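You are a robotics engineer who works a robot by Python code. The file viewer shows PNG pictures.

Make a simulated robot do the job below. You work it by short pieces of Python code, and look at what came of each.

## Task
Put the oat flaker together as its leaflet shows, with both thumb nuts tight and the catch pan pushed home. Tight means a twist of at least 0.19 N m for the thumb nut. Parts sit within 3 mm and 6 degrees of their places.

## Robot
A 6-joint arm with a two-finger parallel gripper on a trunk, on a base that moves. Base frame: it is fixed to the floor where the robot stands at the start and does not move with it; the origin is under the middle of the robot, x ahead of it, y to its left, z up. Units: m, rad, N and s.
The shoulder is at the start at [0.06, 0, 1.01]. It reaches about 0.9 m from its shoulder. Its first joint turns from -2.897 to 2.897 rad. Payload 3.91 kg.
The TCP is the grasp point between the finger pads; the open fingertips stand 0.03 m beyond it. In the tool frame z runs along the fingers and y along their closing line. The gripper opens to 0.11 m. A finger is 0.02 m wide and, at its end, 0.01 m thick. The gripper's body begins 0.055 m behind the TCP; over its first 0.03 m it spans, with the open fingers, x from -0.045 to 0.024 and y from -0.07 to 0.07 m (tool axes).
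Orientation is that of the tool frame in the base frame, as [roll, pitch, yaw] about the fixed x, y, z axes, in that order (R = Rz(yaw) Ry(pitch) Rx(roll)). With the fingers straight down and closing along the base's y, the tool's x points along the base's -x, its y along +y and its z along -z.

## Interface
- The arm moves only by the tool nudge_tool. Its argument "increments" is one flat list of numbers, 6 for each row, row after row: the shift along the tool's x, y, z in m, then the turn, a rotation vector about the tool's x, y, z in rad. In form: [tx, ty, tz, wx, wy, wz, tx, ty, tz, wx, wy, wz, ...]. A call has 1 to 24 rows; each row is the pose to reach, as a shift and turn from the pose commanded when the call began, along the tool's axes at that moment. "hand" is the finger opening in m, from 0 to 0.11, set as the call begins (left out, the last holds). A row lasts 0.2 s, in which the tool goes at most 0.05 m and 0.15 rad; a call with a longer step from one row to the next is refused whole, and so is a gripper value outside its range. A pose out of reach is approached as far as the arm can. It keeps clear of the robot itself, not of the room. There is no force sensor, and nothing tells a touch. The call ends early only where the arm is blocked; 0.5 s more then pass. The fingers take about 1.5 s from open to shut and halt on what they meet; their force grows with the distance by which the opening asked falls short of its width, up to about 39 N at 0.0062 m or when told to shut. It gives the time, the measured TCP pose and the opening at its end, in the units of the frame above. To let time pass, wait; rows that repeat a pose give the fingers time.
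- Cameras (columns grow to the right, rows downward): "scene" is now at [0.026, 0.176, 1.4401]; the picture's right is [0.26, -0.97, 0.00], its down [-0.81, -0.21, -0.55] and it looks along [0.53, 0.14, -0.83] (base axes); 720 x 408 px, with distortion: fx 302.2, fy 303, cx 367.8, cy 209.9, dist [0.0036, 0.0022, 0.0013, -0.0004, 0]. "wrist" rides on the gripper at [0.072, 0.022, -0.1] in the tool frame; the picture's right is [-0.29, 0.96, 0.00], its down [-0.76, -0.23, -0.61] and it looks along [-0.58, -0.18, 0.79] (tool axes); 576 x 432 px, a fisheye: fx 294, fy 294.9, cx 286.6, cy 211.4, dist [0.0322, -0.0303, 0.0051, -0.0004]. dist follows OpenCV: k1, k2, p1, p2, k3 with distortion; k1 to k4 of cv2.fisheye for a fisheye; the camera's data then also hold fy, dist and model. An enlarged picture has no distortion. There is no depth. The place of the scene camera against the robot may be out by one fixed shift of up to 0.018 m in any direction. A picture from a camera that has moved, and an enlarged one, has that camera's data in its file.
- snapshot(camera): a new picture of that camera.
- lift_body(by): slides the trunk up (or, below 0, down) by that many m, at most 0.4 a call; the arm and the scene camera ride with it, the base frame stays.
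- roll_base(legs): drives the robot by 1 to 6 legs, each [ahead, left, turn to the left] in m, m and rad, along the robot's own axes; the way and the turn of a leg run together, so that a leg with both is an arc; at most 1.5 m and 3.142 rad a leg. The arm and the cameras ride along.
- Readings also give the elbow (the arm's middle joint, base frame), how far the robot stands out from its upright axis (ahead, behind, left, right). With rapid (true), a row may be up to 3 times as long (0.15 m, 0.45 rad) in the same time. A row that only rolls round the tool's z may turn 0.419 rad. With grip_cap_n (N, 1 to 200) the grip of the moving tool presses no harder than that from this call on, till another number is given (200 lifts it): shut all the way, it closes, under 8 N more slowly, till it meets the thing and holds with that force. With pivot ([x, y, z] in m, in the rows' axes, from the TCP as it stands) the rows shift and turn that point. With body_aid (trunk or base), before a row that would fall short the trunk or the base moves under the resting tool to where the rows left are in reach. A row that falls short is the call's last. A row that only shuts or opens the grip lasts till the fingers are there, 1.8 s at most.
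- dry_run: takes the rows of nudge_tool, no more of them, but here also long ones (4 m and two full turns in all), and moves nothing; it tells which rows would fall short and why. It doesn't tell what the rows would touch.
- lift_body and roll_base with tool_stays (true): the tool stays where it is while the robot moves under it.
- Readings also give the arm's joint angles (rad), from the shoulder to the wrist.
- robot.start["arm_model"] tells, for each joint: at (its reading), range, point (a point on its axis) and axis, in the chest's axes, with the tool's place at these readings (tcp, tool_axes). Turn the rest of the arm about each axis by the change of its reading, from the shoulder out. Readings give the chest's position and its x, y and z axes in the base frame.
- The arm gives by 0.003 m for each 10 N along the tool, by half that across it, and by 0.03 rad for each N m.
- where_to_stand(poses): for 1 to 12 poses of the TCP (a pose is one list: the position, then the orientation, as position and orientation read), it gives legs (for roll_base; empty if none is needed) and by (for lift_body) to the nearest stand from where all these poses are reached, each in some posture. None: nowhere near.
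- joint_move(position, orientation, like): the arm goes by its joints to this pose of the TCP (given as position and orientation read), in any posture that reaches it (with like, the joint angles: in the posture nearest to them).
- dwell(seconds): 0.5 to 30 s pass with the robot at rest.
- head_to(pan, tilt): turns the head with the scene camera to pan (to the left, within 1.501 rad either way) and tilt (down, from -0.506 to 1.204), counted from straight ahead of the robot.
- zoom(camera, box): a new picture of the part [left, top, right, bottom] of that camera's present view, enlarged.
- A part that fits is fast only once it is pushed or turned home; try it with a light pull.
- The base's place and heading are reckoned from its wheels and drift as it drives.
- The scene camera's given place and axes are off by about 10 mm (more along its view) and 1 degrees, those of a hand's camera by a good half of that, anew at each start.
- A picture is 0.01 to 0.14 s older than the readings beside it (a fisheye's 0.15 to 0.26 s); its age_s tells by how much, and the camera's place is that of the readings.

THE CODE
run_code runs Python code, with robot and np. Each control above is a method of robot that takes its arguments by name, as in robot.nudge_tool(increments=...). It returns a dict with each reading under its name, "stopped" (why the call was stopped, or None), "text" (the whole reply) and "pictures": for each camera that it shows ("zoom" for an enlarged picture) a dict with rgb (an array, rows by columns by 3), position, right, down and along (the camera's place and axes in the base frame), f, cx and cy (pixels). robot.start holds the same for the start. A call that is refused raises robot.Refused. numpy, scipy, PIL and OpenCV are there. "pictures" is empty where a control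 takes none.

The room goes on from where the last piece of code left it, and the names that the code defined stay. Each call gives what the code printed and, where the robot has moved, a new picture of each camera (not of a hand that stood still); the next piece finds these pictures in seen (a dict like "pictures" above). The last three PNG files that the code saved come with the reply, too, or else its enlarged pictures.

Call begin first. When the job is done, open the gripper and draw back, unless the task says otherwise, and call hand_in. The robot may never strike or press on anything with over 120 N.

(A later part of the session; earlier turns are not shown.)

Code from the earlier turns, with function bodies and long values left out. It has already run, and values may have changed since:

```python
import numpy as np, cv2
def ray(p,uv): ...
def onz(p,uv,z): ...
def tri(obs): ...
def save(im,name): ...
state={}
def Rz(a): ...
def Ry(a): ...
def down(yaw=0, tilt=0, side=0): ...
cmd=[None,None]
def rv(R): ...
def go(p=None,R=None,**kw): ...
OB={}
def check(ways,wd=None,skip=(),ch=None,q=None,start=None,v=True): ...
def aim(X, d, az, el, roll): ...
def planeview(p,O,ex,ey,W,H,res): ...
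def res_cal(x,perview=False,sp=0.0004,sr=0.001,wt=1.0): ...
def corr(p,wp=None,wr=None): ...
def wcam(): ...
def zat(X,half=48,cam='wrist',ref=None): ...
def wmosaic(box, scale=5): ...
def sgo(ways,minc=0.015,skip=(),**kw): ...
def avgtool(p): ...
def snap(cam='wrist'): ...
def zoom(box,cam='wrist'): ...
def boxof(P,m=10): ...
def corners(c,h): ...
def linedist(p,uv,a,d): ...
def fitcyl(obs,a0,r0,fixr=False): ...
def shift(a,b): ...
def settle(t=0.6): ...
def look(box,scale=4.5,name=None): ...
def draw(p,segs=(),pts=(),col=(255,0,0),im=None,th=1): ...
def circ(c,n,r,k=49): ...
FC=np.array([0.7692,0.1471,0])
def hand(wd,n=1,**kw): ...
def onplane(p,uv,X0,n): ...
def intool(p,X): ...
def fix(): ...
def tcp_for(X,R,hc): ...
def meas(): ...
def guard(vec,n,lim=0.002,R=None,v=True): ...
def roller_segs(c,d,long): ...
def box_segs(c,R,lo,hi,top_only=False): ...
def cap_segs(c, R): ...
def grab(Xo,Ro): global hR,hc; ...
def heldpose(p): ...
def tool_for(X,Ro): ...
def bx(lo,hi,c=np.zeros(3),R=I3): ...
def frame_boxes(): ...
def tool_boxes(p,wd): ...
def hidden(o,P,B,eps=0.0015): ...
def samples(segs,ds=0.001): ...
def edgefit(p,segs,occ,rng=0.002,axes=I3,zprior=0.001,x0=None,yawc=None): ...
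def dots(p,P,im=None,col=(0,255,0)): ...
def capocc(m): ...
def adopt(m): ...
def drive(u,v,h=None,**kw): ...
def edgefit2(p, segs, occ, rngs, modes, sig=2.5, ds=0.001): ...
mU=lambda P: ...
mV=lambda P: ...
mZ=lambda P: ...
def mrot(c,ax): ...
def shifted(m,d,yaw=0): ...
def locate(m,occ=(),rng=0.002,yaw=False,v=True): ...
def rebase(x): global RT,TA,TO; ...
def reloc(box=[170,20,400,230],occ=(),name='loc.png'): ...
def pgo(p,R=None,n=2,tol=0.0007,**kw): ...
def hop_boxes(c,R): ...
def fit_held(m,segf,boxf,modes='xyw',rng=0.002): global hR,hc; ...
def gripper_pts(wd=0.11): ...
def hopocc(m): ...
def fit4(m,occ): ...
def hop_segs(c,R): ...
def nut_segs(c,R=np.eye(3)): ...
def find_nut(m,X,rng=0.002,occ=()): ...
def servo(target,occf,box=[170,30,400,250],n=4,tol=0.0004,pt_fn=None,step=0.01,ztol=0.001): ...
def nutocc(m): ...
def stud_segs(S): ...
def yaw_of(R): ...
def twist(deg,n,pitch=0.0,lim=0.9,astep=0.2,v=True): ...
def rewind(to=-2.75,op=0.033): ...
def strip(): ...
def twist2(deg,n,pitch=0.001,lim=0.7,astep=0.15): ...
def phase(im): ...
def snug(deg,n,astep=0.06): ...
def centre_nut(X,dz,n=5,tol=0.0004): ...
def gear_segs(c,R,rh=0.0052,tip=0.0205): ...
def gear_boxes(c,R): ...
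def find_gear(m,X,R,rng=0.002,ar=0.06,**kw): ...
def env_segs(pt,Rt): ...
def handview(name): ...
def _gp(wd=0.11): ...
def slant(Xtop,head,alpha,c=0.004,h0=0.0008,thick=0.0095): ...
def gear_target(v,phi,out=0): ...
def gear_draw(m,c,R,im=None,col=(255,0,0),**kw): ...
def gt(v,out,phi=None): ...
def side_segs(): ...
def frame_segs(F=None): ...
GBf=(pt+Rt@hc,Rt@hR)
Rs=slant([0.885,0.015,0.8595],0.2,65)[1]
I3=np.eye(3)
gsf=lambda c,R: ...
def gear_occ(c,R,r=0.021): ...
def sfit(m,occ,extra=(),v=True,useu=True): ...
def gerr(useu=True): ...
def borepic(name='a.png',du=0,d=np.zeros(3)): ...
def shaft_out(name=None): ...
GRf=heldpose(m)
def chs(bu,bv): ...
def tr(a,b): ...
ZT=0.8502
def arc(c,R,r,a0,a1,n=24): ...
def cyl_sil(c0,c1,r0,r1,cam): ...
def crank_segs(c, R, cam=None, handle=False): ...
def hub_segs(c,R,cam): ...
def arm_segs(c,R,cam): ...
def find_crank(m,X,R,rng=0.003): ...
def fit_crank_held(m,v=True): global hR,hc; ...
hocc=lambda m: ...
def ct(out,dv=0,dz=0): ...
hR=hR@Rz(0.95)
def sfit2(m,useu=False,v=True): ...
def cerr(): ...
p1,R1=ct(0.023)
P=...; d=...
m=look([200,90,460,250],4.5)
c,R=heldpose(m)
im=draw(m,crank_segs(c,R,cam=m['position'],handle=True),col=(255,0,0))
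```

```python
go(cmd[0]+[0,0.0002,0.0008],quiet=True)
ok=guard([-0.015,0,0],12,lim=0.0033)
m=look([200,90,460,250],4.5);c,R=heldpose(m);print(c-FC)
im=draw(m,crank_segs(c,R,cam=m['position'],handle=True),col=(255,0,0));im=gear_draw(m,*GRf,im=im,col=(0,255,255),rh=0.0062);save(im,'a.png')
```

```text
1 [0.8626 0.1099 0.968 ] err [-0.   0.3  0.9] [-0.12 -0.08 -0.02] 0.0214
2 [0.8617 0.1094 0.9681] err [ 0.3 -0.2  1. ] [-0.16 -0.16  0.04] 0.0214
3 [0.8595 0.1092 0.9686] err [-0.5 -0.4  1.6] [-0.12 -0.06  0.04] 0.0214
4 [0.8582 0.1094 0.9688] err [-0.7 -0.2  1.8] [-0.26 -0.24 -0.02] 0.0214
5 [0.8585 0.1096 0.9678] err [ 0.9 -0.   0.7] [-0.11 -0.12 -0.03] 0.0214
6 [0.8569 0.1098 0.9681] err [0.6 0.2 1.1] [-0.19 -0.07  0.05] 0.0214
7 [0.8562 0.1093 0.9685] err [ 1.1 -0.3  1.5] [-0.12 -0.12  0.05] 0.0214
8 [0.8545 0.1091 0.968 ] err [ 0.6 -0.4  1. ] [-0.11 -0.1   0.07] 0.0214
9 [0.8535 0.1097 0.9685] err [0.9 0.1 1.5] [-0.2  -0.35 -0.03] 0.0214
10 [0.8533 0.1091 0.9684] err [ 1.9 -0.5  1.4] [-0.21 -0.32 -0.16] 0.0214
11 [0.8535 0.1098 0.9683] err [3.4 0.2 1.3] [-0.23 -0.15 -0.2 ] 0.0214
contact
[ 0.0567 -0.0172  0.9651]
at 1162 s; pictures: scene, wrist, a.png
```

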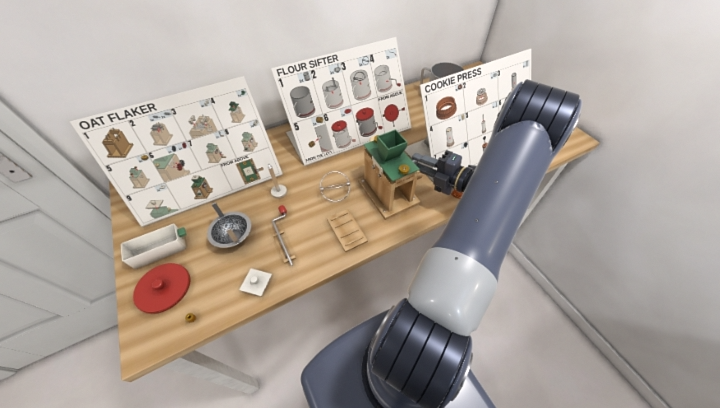

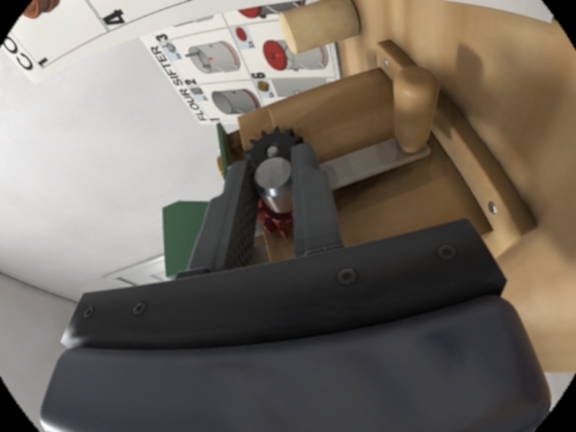

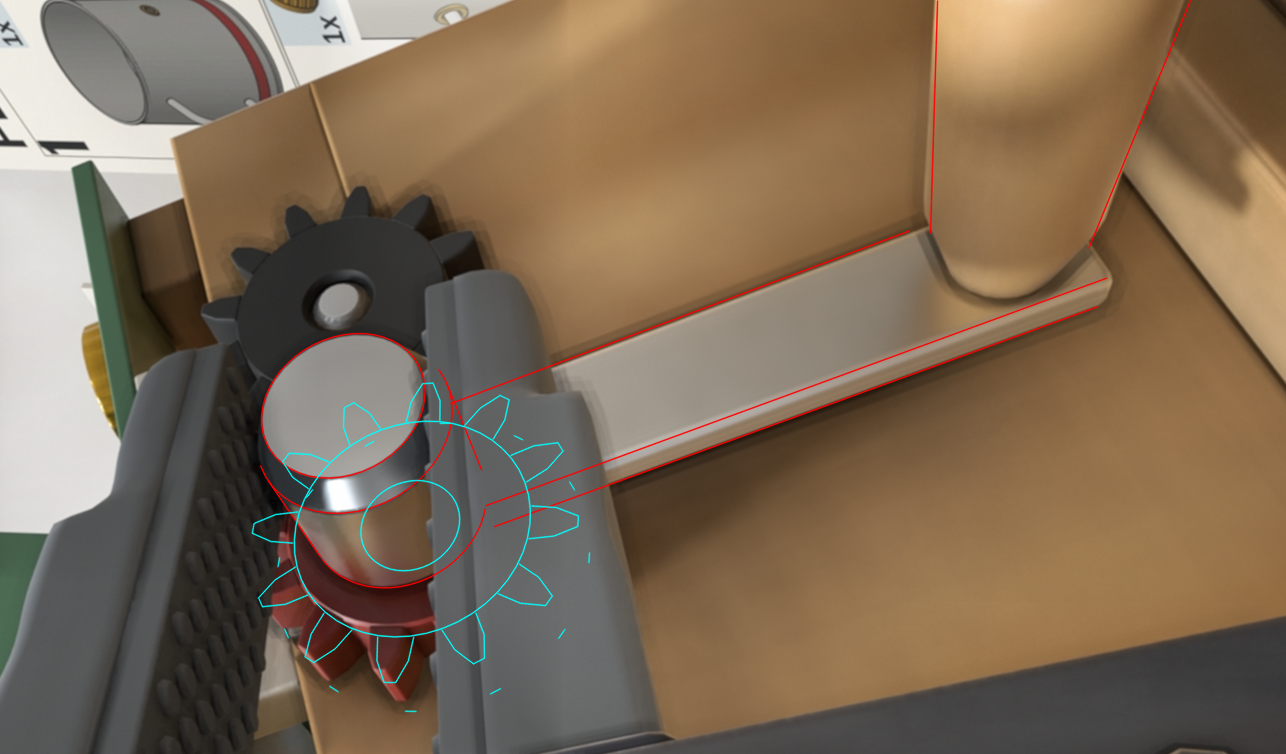

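```python
ims=[]
def hubshot():
    settle();z=zoom([235,130,335,245]);c,R=heldpose(z);print('hub face u %.4f'%(c[0]-FC[0]));ims.append(np.clip(255*(z['rgb']/255.)**0.7,0,255).astype(np.uint8))
guard([-0.001,0,0],1,lim=0.01);hubshot()
go(cmd[0]+[0.0045,0,0.0005],step=0.003);hubshot()
for i in range(6):
    ok=guard([0.0009,0,0],1,lim=0.0024)
    if not ok: break
hubshot()
save(np.hstack(ims),'a.png')
```

```text
1 [0.8533 0.1097 0.9683] err [4.2 0.1 1.3] [-0.17 -0.12 -0.51] 0.021
hub face u 0.0566
at [0.8531 0.1105 0.969 ] err mm [-0.5  0.9  1.5] deg [-0.17 -0.19 -0.43] w 0.0214
hub face u 0.0569
1 [0.8529 0.1101 0.9684] err [-1.6  0.5  0.9] [-0.23 -0.39  0.17] 0.0209
1 [0.8529 0.1102 0.9685] err [-2.4  0.6  0.9] [-0.23 -0.4   0.18] 0.0211
contact
hub face u 0.0561
at 1167 s; pictures: scene, wrist, a.png
```

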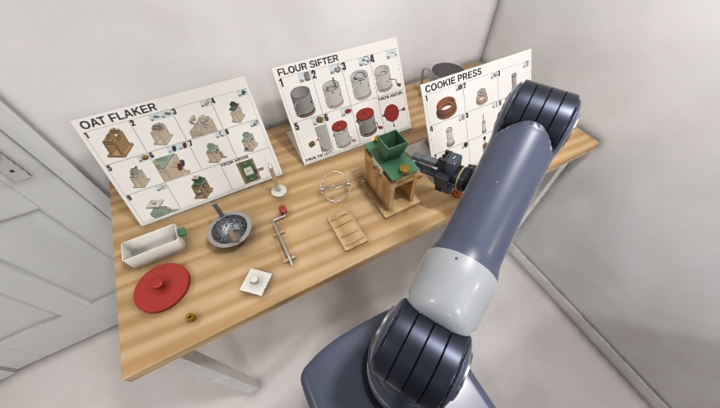

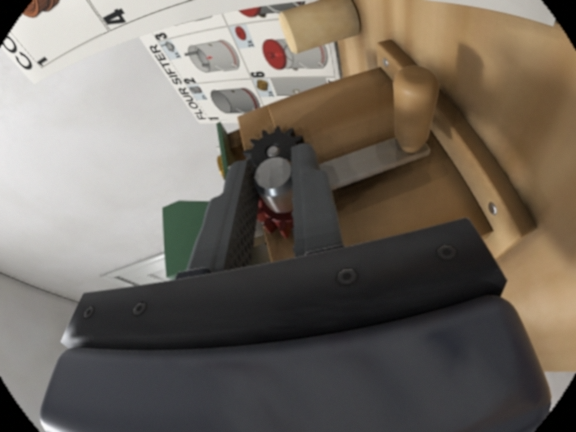

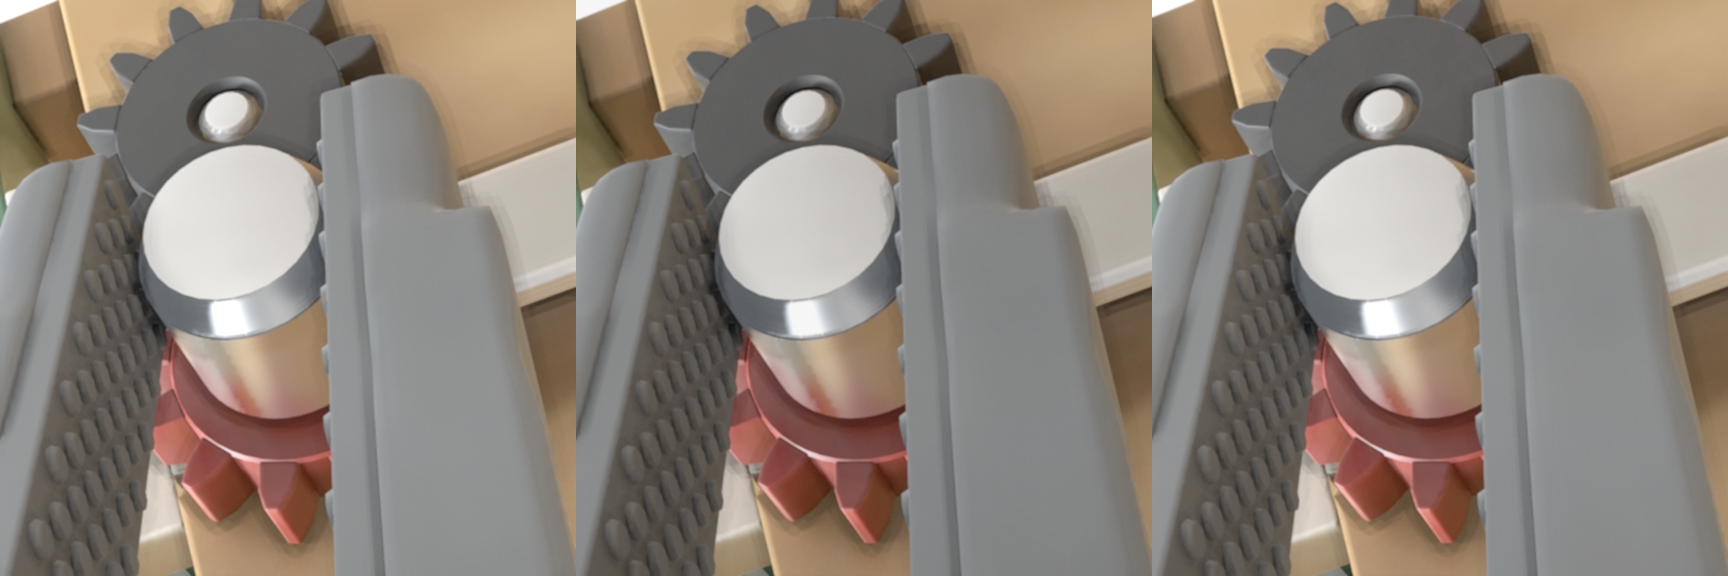

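```python
ims=ims[-1:]
for i in range(4):
    ok=guard([0.0008,0,0],1,lim=0.0031)
    if not ok: break
hubshot()
save(np.hstack(ims),'a.png')
```

```text
1 [0.855  0.1097 0.9686] err [-1.2  0.1  1.1] [-0.26 -0.2   0.13] 0.0211
1 [0.855  0.1097 0.9686] err [-1.9  0.1  1.1] [-0.26 -0.2   0.13] 0.0211
1 [0.855  0.1097 0.9686] err [-2.8  0.1  1.1] [-0.26 -0.2   0.14] 0.0211
1 [0.8555 0.1094 0.9687] err [-3.1 -0.2  1.2] [-0.33 -0.23  0.24] 0.0211
hub face u 0.0586
at 1171 s; pictures: scene, wrist, a.png
```

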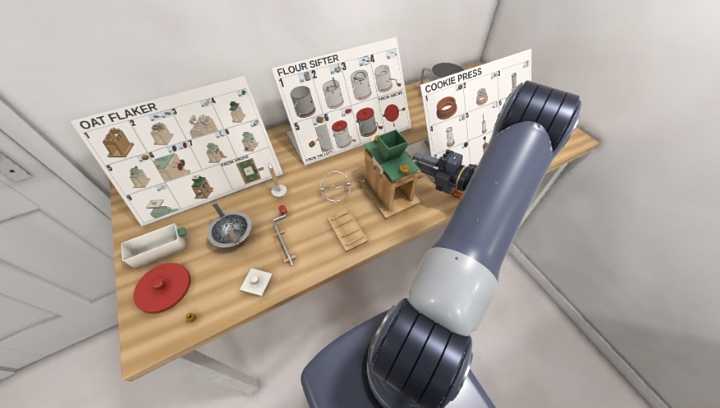

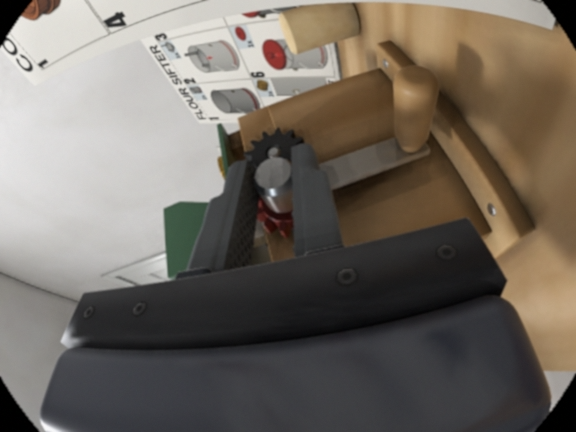

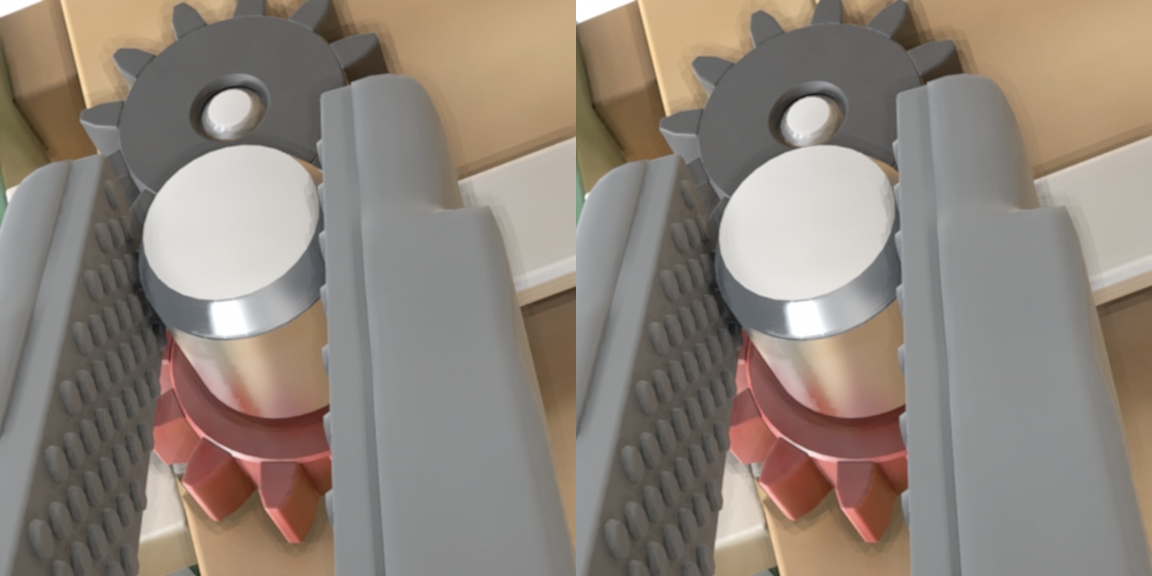

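```python
go(cmd[0]+[-0.0048,0,0.0003],step=0.002);hubshot()
CRf=heldpose(snap('wrist'));print(CRf[0]-FC)
hand(0.034)
HELDP=np.zeros((0,4))
OB['chub']=(FC+[0.0675,-0.018,0.9648],np.array([0.011,0.011,0.011]),I3)
OB['carm']=(FC+[0.059,-0.018,0.92],np.array([0.003,0.0075,0.037]),I3)
OB['chandle']=(FC+[0.085,-0.018,0.8913],np.array([0.025,0.0105,0.0105]),I3)
p1,R1=cmd[0].copy(),cmd[1].copy()
go(p1+[0.006,-0.008,0.001],step=0.005)
go(p1+[0.016,-0.045,0.006],step=0.012)
m=look([200,30,480,230],4.5)
im=draw(m,crank_segs(*CRf,cam=m['position'],handle=True),col=(255,0,0));save(im,'a.png')
```

```text
at [0.8548 0.1098 0.9696] err mm [1.  0.2 1.8] deg [-0.18 -0.32  0.26] w 0.0211
hub face u 0.0583
[ 0.0583 -0.0179  0.9656]
width 0.0343
at [0.8593 0.1012 0.9697] err mm [-0.5 -0.4  0.9] deg [-0.06  0.11  0.02] w 0.0343
at [0.8678 0.0643 0.975 ] err mm [-2.  -0.3  1.2] deg [-0.01  0.01  0.02] w 0.0343
at 1176 s; pictures: scene, wrist, a.png
```

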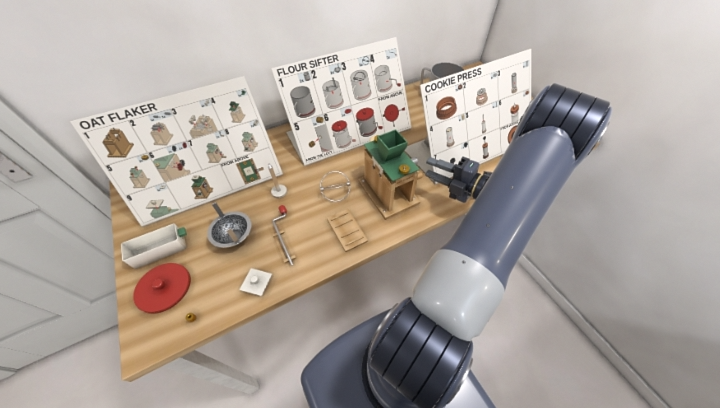

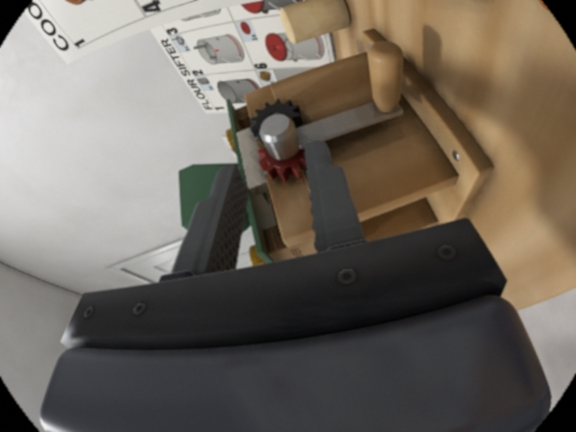

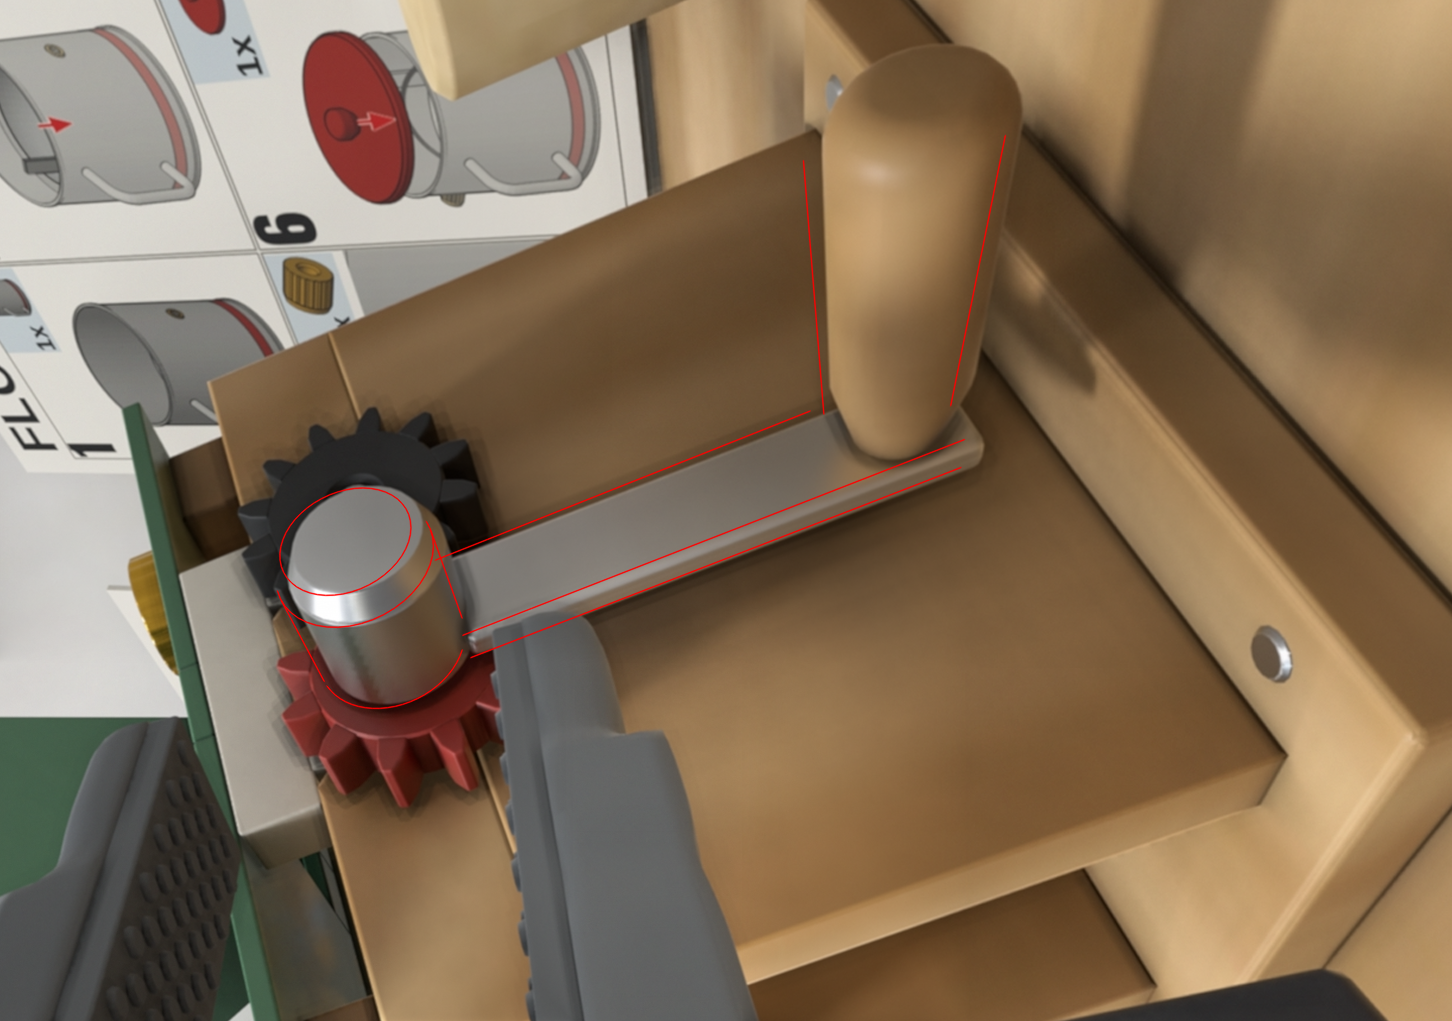

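```python
p1,R1=cmd[0].copy(),cmd[1].copy()
sgo([(p1+[0.015,-0.06,0.01],R1),(np.array([0.88,-0.03,0.99]),Rs)],minc=0.008,step=0.025)
sgo([(np.array([0.80,-0.03,0.97]),Rs)],minc=0.02,hand=0.11)
m=look([150,5,420,200],4.5,'a.png')
Rf=down(180,80)
sgo([(np.array([0.77,-0.05,0.92]),Rs),(np.array([0.765,-0.06,0.88]),Rf)],minc=0.008)
f1=look([160,20,420,220],4.5,'b.png')
```

```text
clear 0.042 frame ikerr 0.0000 jmarg 0.47 [1.32 0.87 0.   1.87 1.62 1.07 0.45]
at [ 0.8795 -0.031   0.9928] err mm [-0.5 -1.   2.8] deg [-0.03 -0.04 -0.17] w 0.0343
clear 0.071 frame ikerr 0.0000 jmarg 0.56 [1.25 0.89 0.   2.1  1.82 1.09 0.16]
at [ 0.8006 -0.0296  0.9698] err mm [ 0.6  0.4 -0.2] deg [-0.03 -0.04  0.18] w 0.1096
clear 0.015 table ikerr 0.0000 jmarg 0.51 [ 1.39  1.4   0.    2.    1.8   1.45 -0.25]
at [ 0.7644 -0.0592  0.8814] err mm [-0.6  0.8  1.4] deg [-0.07  0.1  -0.14] w 0.1096
at 1184 s; pictures: scene, wrist, a.png, b.png
```

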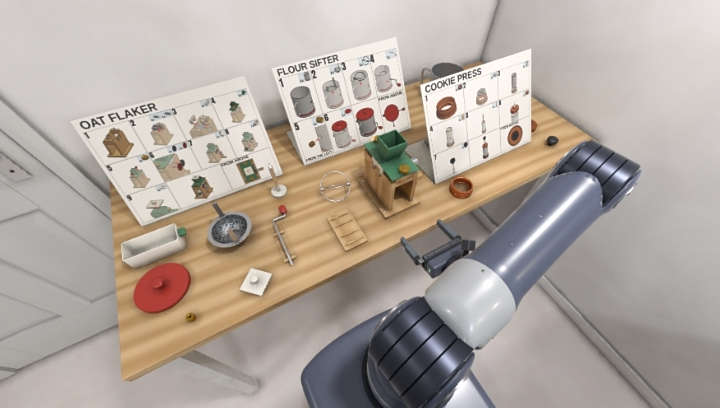

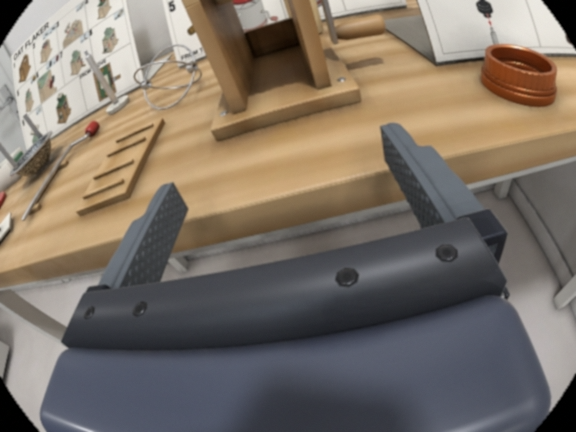

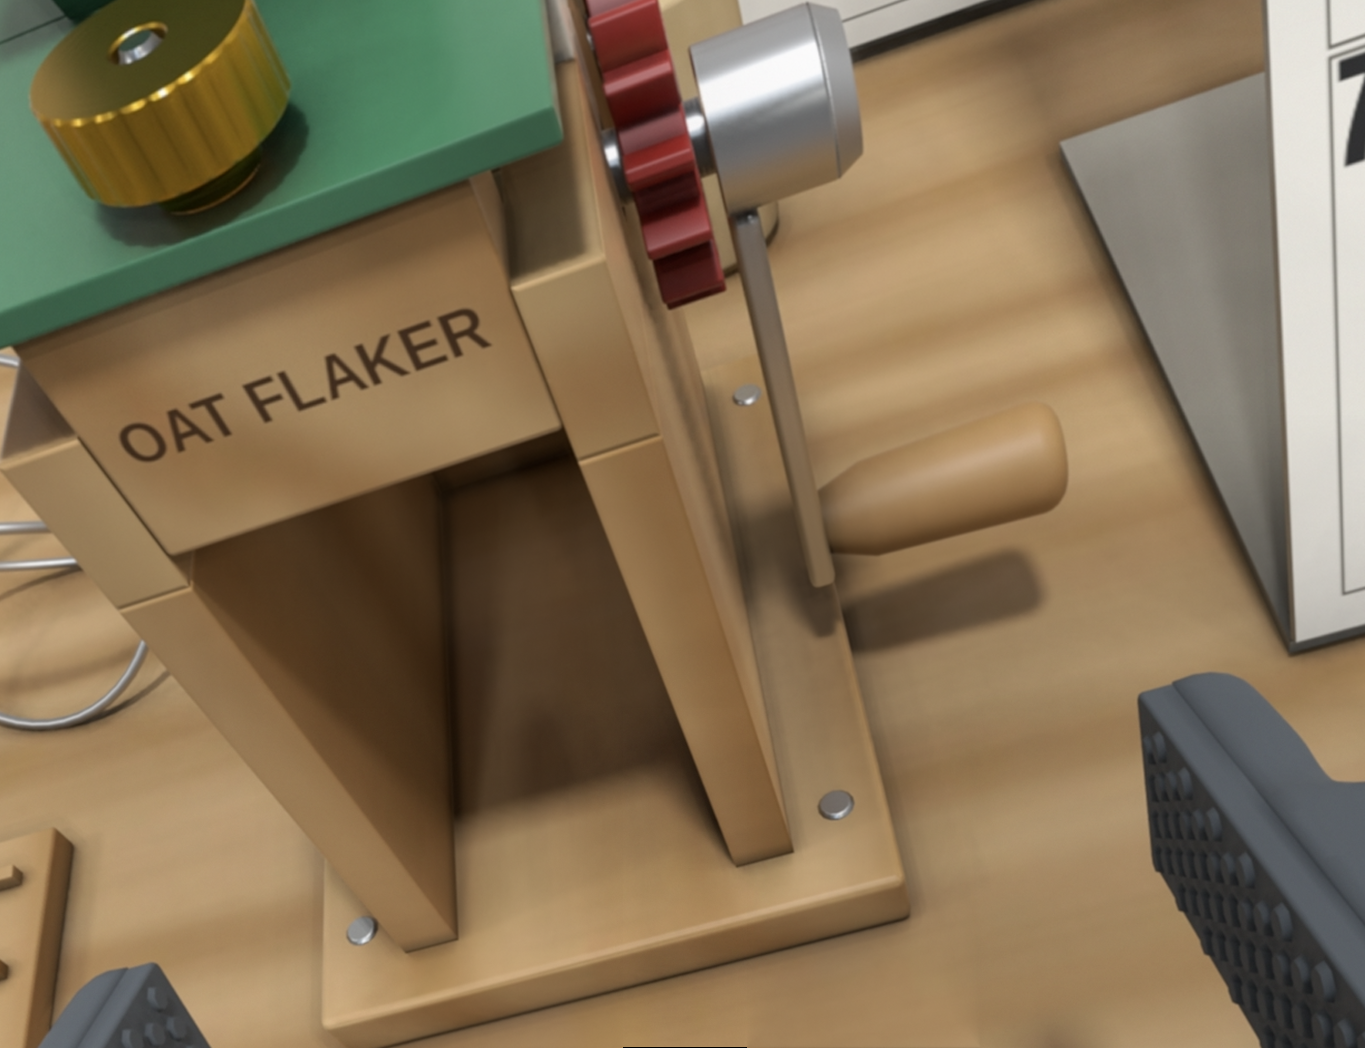

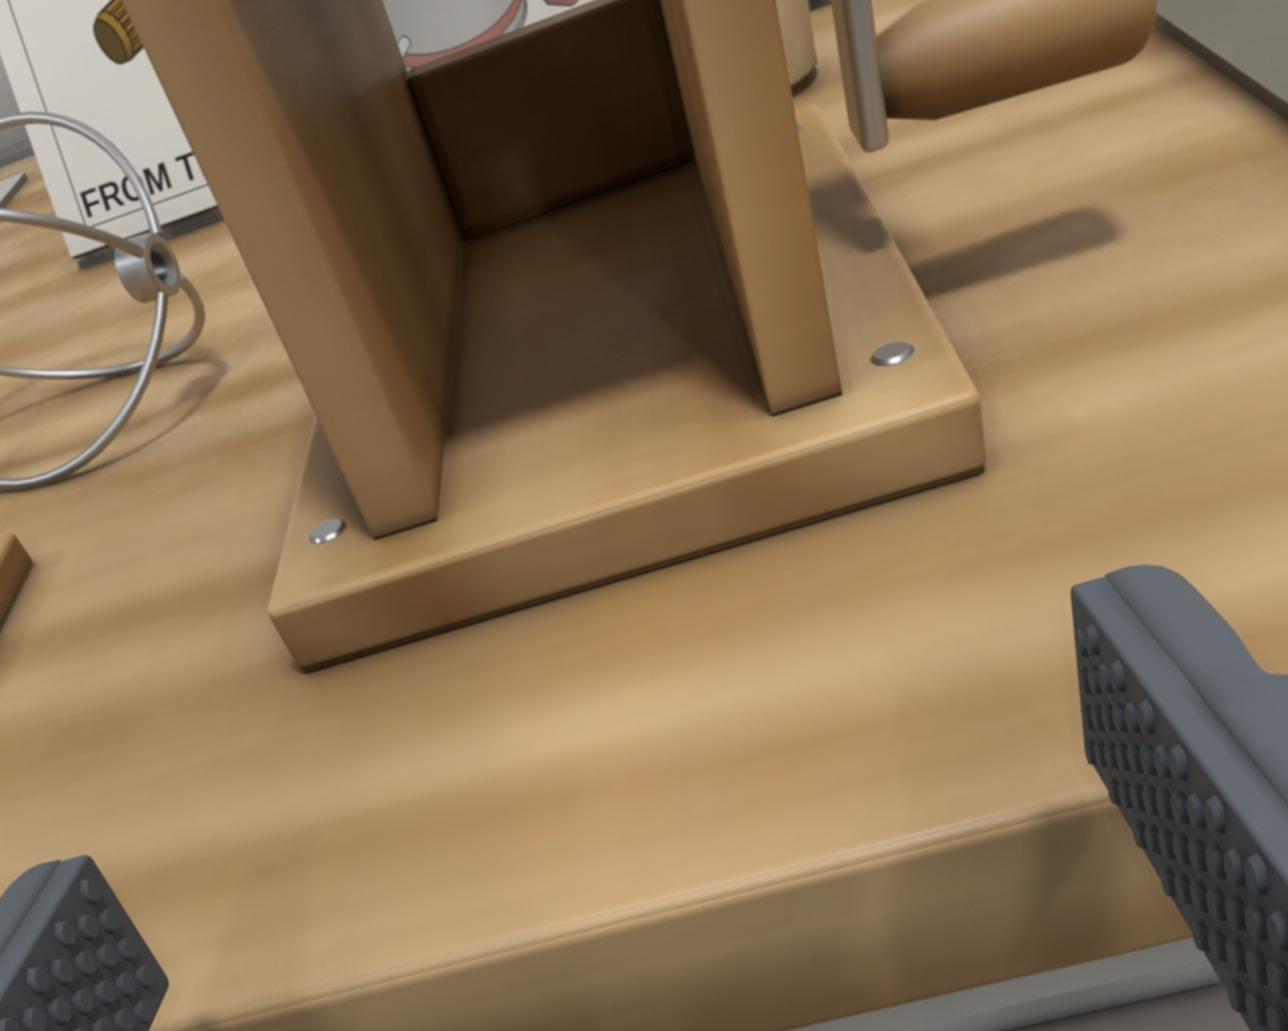

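```python
a=locate(f1,[],rng=0.004)
for nm,uv in (('stopL',[466,240]),('stopR',[694,163]),('wallL in',[437,520]),('wallR in',[771,414]),('wallL out',[375,538]),('wallR out',[841,395]),('baseFL',[271,613]),('baseFR',[979,397])):
    print(nm,onz(a,uv,0.862)-FC)
vs=onz(a,[466,240],0.862)[1]
d=ray(a,[411,80]);print('stop top',a['position']+d*(vs-a['position'][1])/d[1]-FC)
sgo([(np.array([0.77,-0.05,0.93]),Rs),(np.array([0.80,-0.04,1.03]),down(180,35)),(np.array([0.82,-0.04,1.12]),down(-179)),(np.array([0.82,-0.04,1.12]),down(-90)),(np.array([0.82,-0.04,1.12]),down(0)),(np.array([0.55,0.0,1.12]),down(0))],minc=0.01)
print(state['joint angles'])
sgo([(np.array([0.32,0.1,1.08]),down(0)),(np.array([0.20,0.2,1.06]),down(0))])
```

```text
frame seen off by [0.13 1.24] score 1.88/0.80 n=686
stopL [-0.0302  0.0737  0.862 ]
stopR [0.0293 0.0719 0.862 ]
wallL in [-0.0309 -0.0713  0.862 ]
wallR in [ 0.0302 -0.0705  0.862 ]
wallL out [-0.0429 -0.0708  0.862 ]
wallR out [ 0.0422 -0.0715  0.862 ]
baseFL [-0.0612 -0.0866  0.862 ]
baseFR [ 0.0619 -0.0865  0.862 ]
stop top [-0.03    0.0737  0.8976]
clear 0.029 table ikerr 0.0000 jmarg 0.48 [ 0.07  0.15  0.    1.9  -0.    1.1  -0.06]
at [ 0.5495 -0.0005  1.1226] err mm [-0.5 -0.5  2.6] deg [ 0.11 -0.15 -0.14] w 0.1096
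[0.072, 0.138, 0.0, 1.899, -0.002, 1.101, -0.061]
clear 0.168 plate ikerr 0.0000 jmarg 0.66 [-0.57  0.97  0.    0.82  0.    1.35  0.58]
at [0.1989 0.1999 1.0634] err mm [-1.1 -0.1  3.4] deg [ 0.11 -0.03 -0.14] w 0.1096
at 1200 s; pictures: scene, wrist
```

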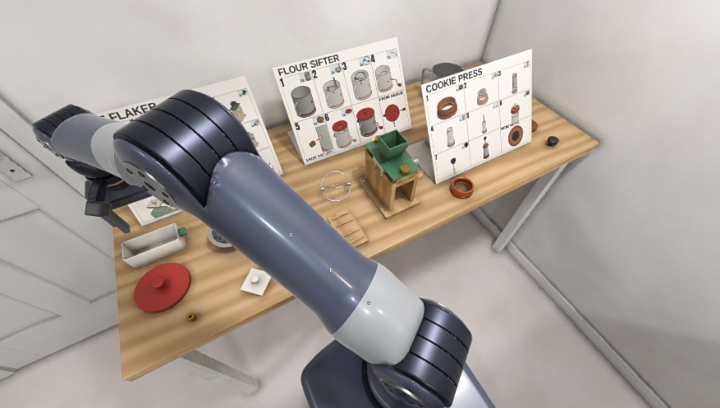

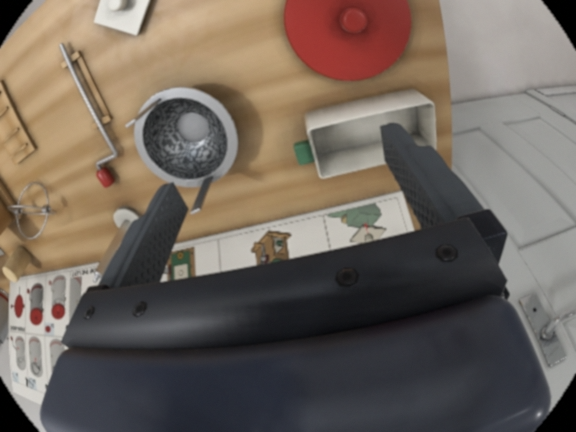

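```python
p1v=look([110,50,460,230],4,'a.png')
ways=[(np.array([0.22,0.17,1.08]),down(0)),(np.array([0.22,0.17,1.08]),down(-90)),(np.array([0.19,0.25,1.03]),down(-90,30))]
OB['bowl']=(np.array([0.29,0.22,0.89]),np.array([0.06,0.07,0.045]),I3)
OB['plunger']=(np.array([0.47,0.30,0.92]),np.array([0.025,0.025,0.075]),I3)
sgo(ways,minc=0.02)
fix();print(state['joint angles'])
p2v=look([170,20,420,250],4.5,'b.png')
```

```text
clear 0.079 bowl ikerr 0.0000 jmarg 0.69 [-0.39  1.04  0.    0.88  0.55  1.07  1.74]
at [0.1898 0.2497 1.0342] err mm [-0.2 -0.3  4.2] deg [ 0.33  0.14 -0.  ] w 0.1096
[-0.394, 1.03, 0.0, 0.885, 0.552, 1.068, 1.738]
at 1206 s; pictures: scene, wrist, a.png, b.png
```

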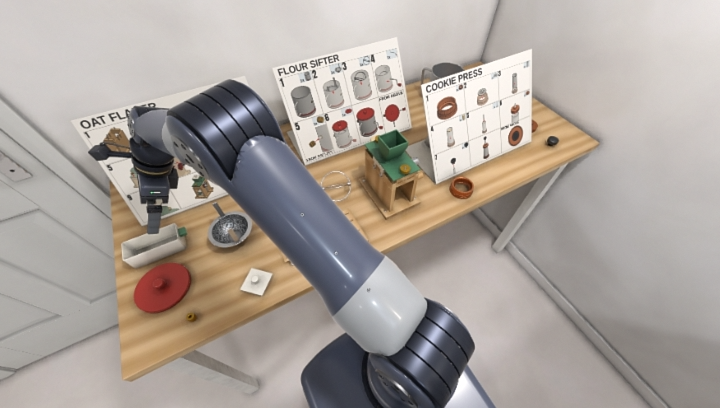

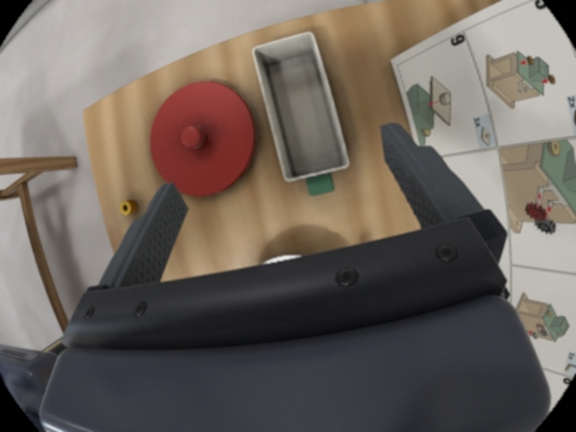

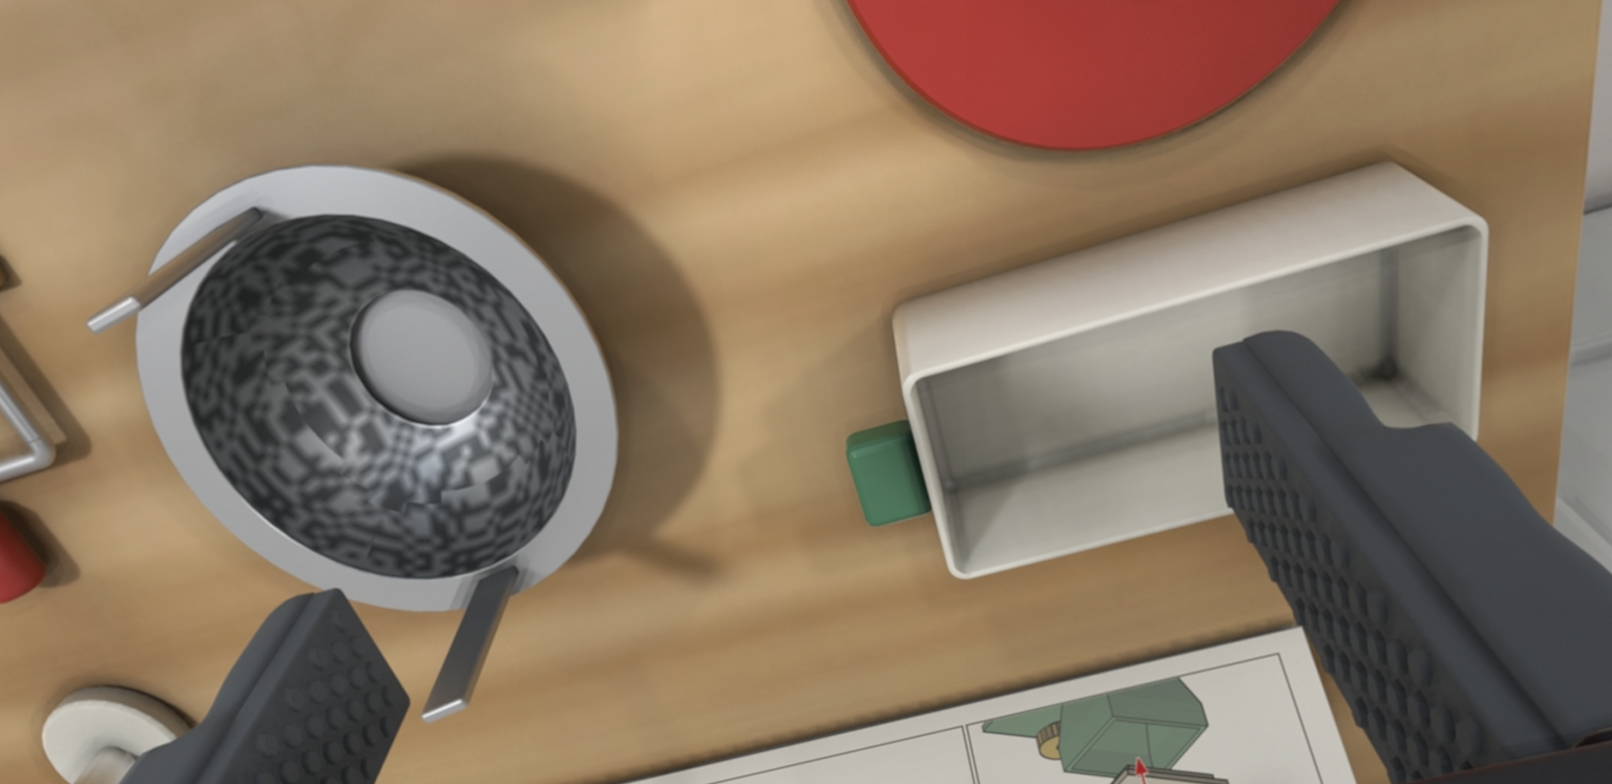

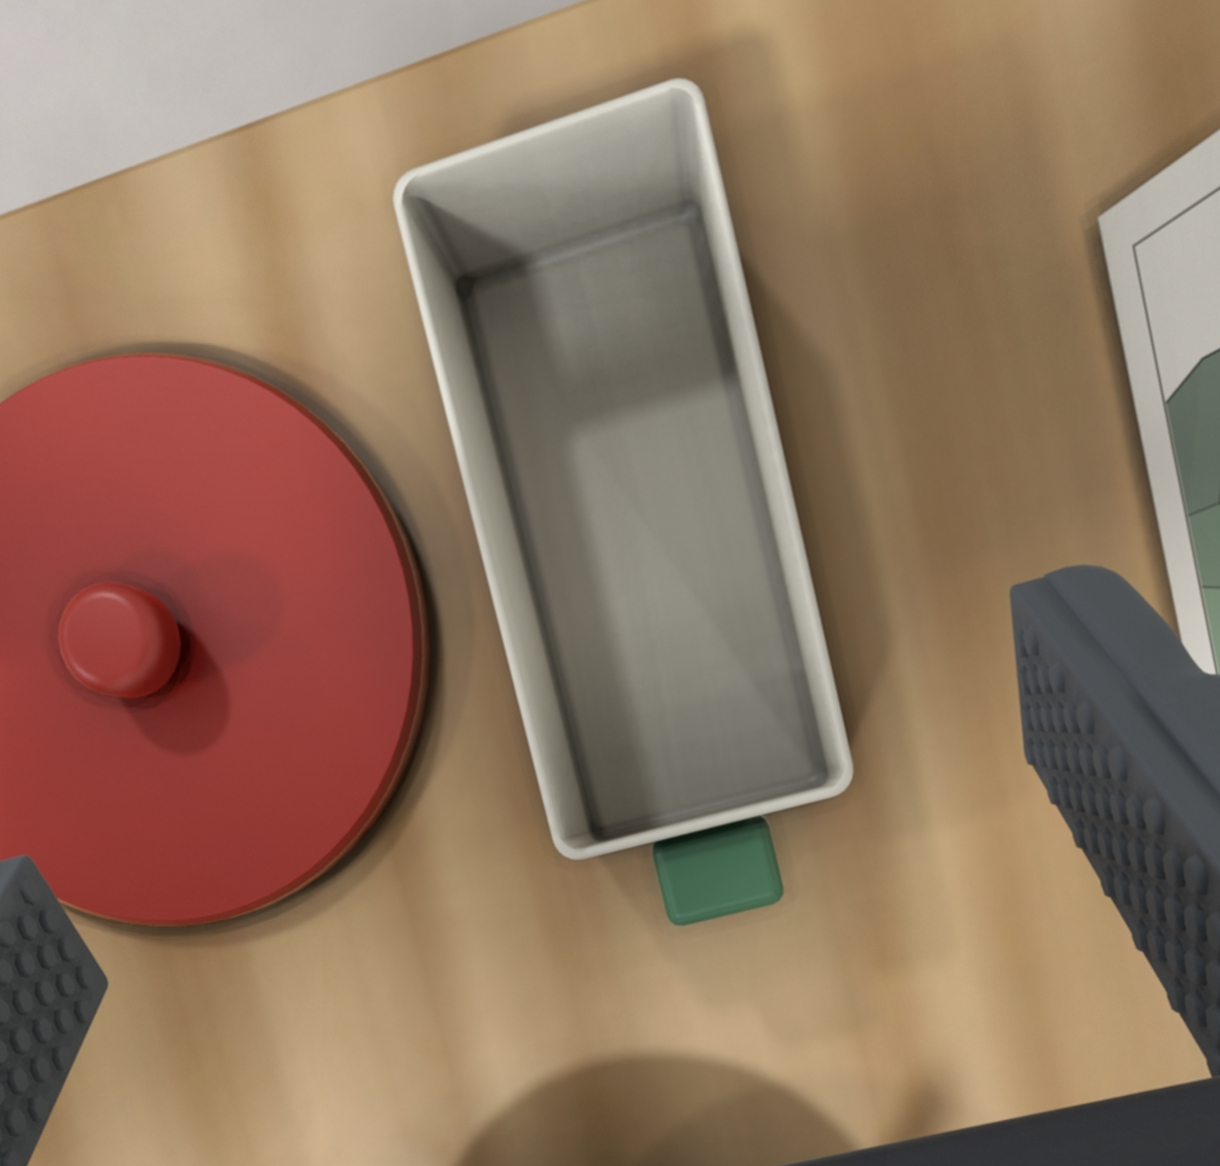

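```python
def T2(a,b): 
    X,r=tri([(p1v,a),(p2v,b)]);return X,np.abs(r).max()
for nm,a_,b_ in (('near front',[902,375],[557,863]),('near back',[955,581],[856,789]),('far front',[1489,213],[391,180]),('handle front',[846,437],[668,928]),('handle back',[867,527],[786,902])):
    print(nm,T2(a_,b_))
print('bottom front',onz(p1v,[893,311],ZT),onz(p1v,[1395,159],ZT))
print('leaflet',onz(p2v,[1098,218],0.853),onz(p1v,[1300,627],0.853),onz(p1v,[630,782],0.853))
s1=snap('scene')
z=zoom([190,185,270,260],'scene');save(z['rgb'],'c.png')
```

```text
near front (array([0.184 , 0.2377, 0.8993]), np.float64(5.8))
near back (array([0.1843, 0.2963, 0.8986]), np.float64(6.1))
far front (array([0.0546, 0.2388, 0.8987]), np.float64(6.4))
handle front (array([0.2023, 0.2547, 0.8863]), np.float64(6.8))
handle back (array([0.203 , 0.2789, 0.89  ]), np.float64(4.5))
bottom front [0.1828 0.2398 0.8502] [0.0546 0.2388 0.8502]
leaflet [0.0855 0.3719 0.853 ] [0.0841 0.3728 0.853 ] [0.3118 0.3725 0.853 ]
at 1206 s; pictures: c.png
```

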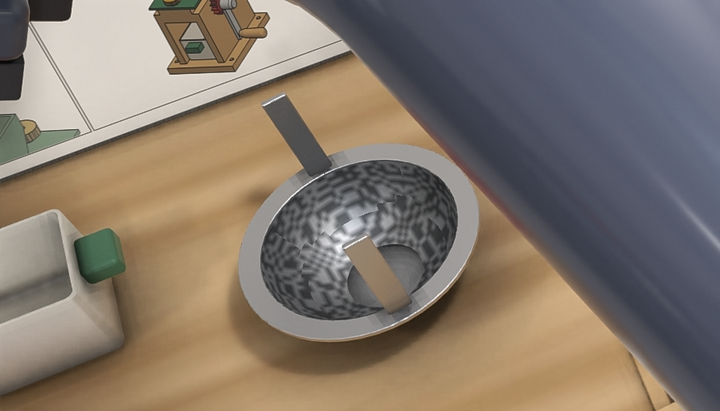

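```python
sgo((np.array([0.37,0.24,1.06]),down(-90,30)),minc=0.02)
p3v=look([170,40,420,250],4,'a.png')
```

```text
clear 0.074 bowl ikerr 0.0000 jmarg 0.85 [-0.09  0.85  0.    1.14  0.57  1.16  1.43]
at [0.3691 0.2402 1.06  ] err mm [-0.9  0.2 -0. ] deg [-0.38 -0.03 -0.05] w 0.1096
at 1208 s; pictures: scene, wrist, a.png
```

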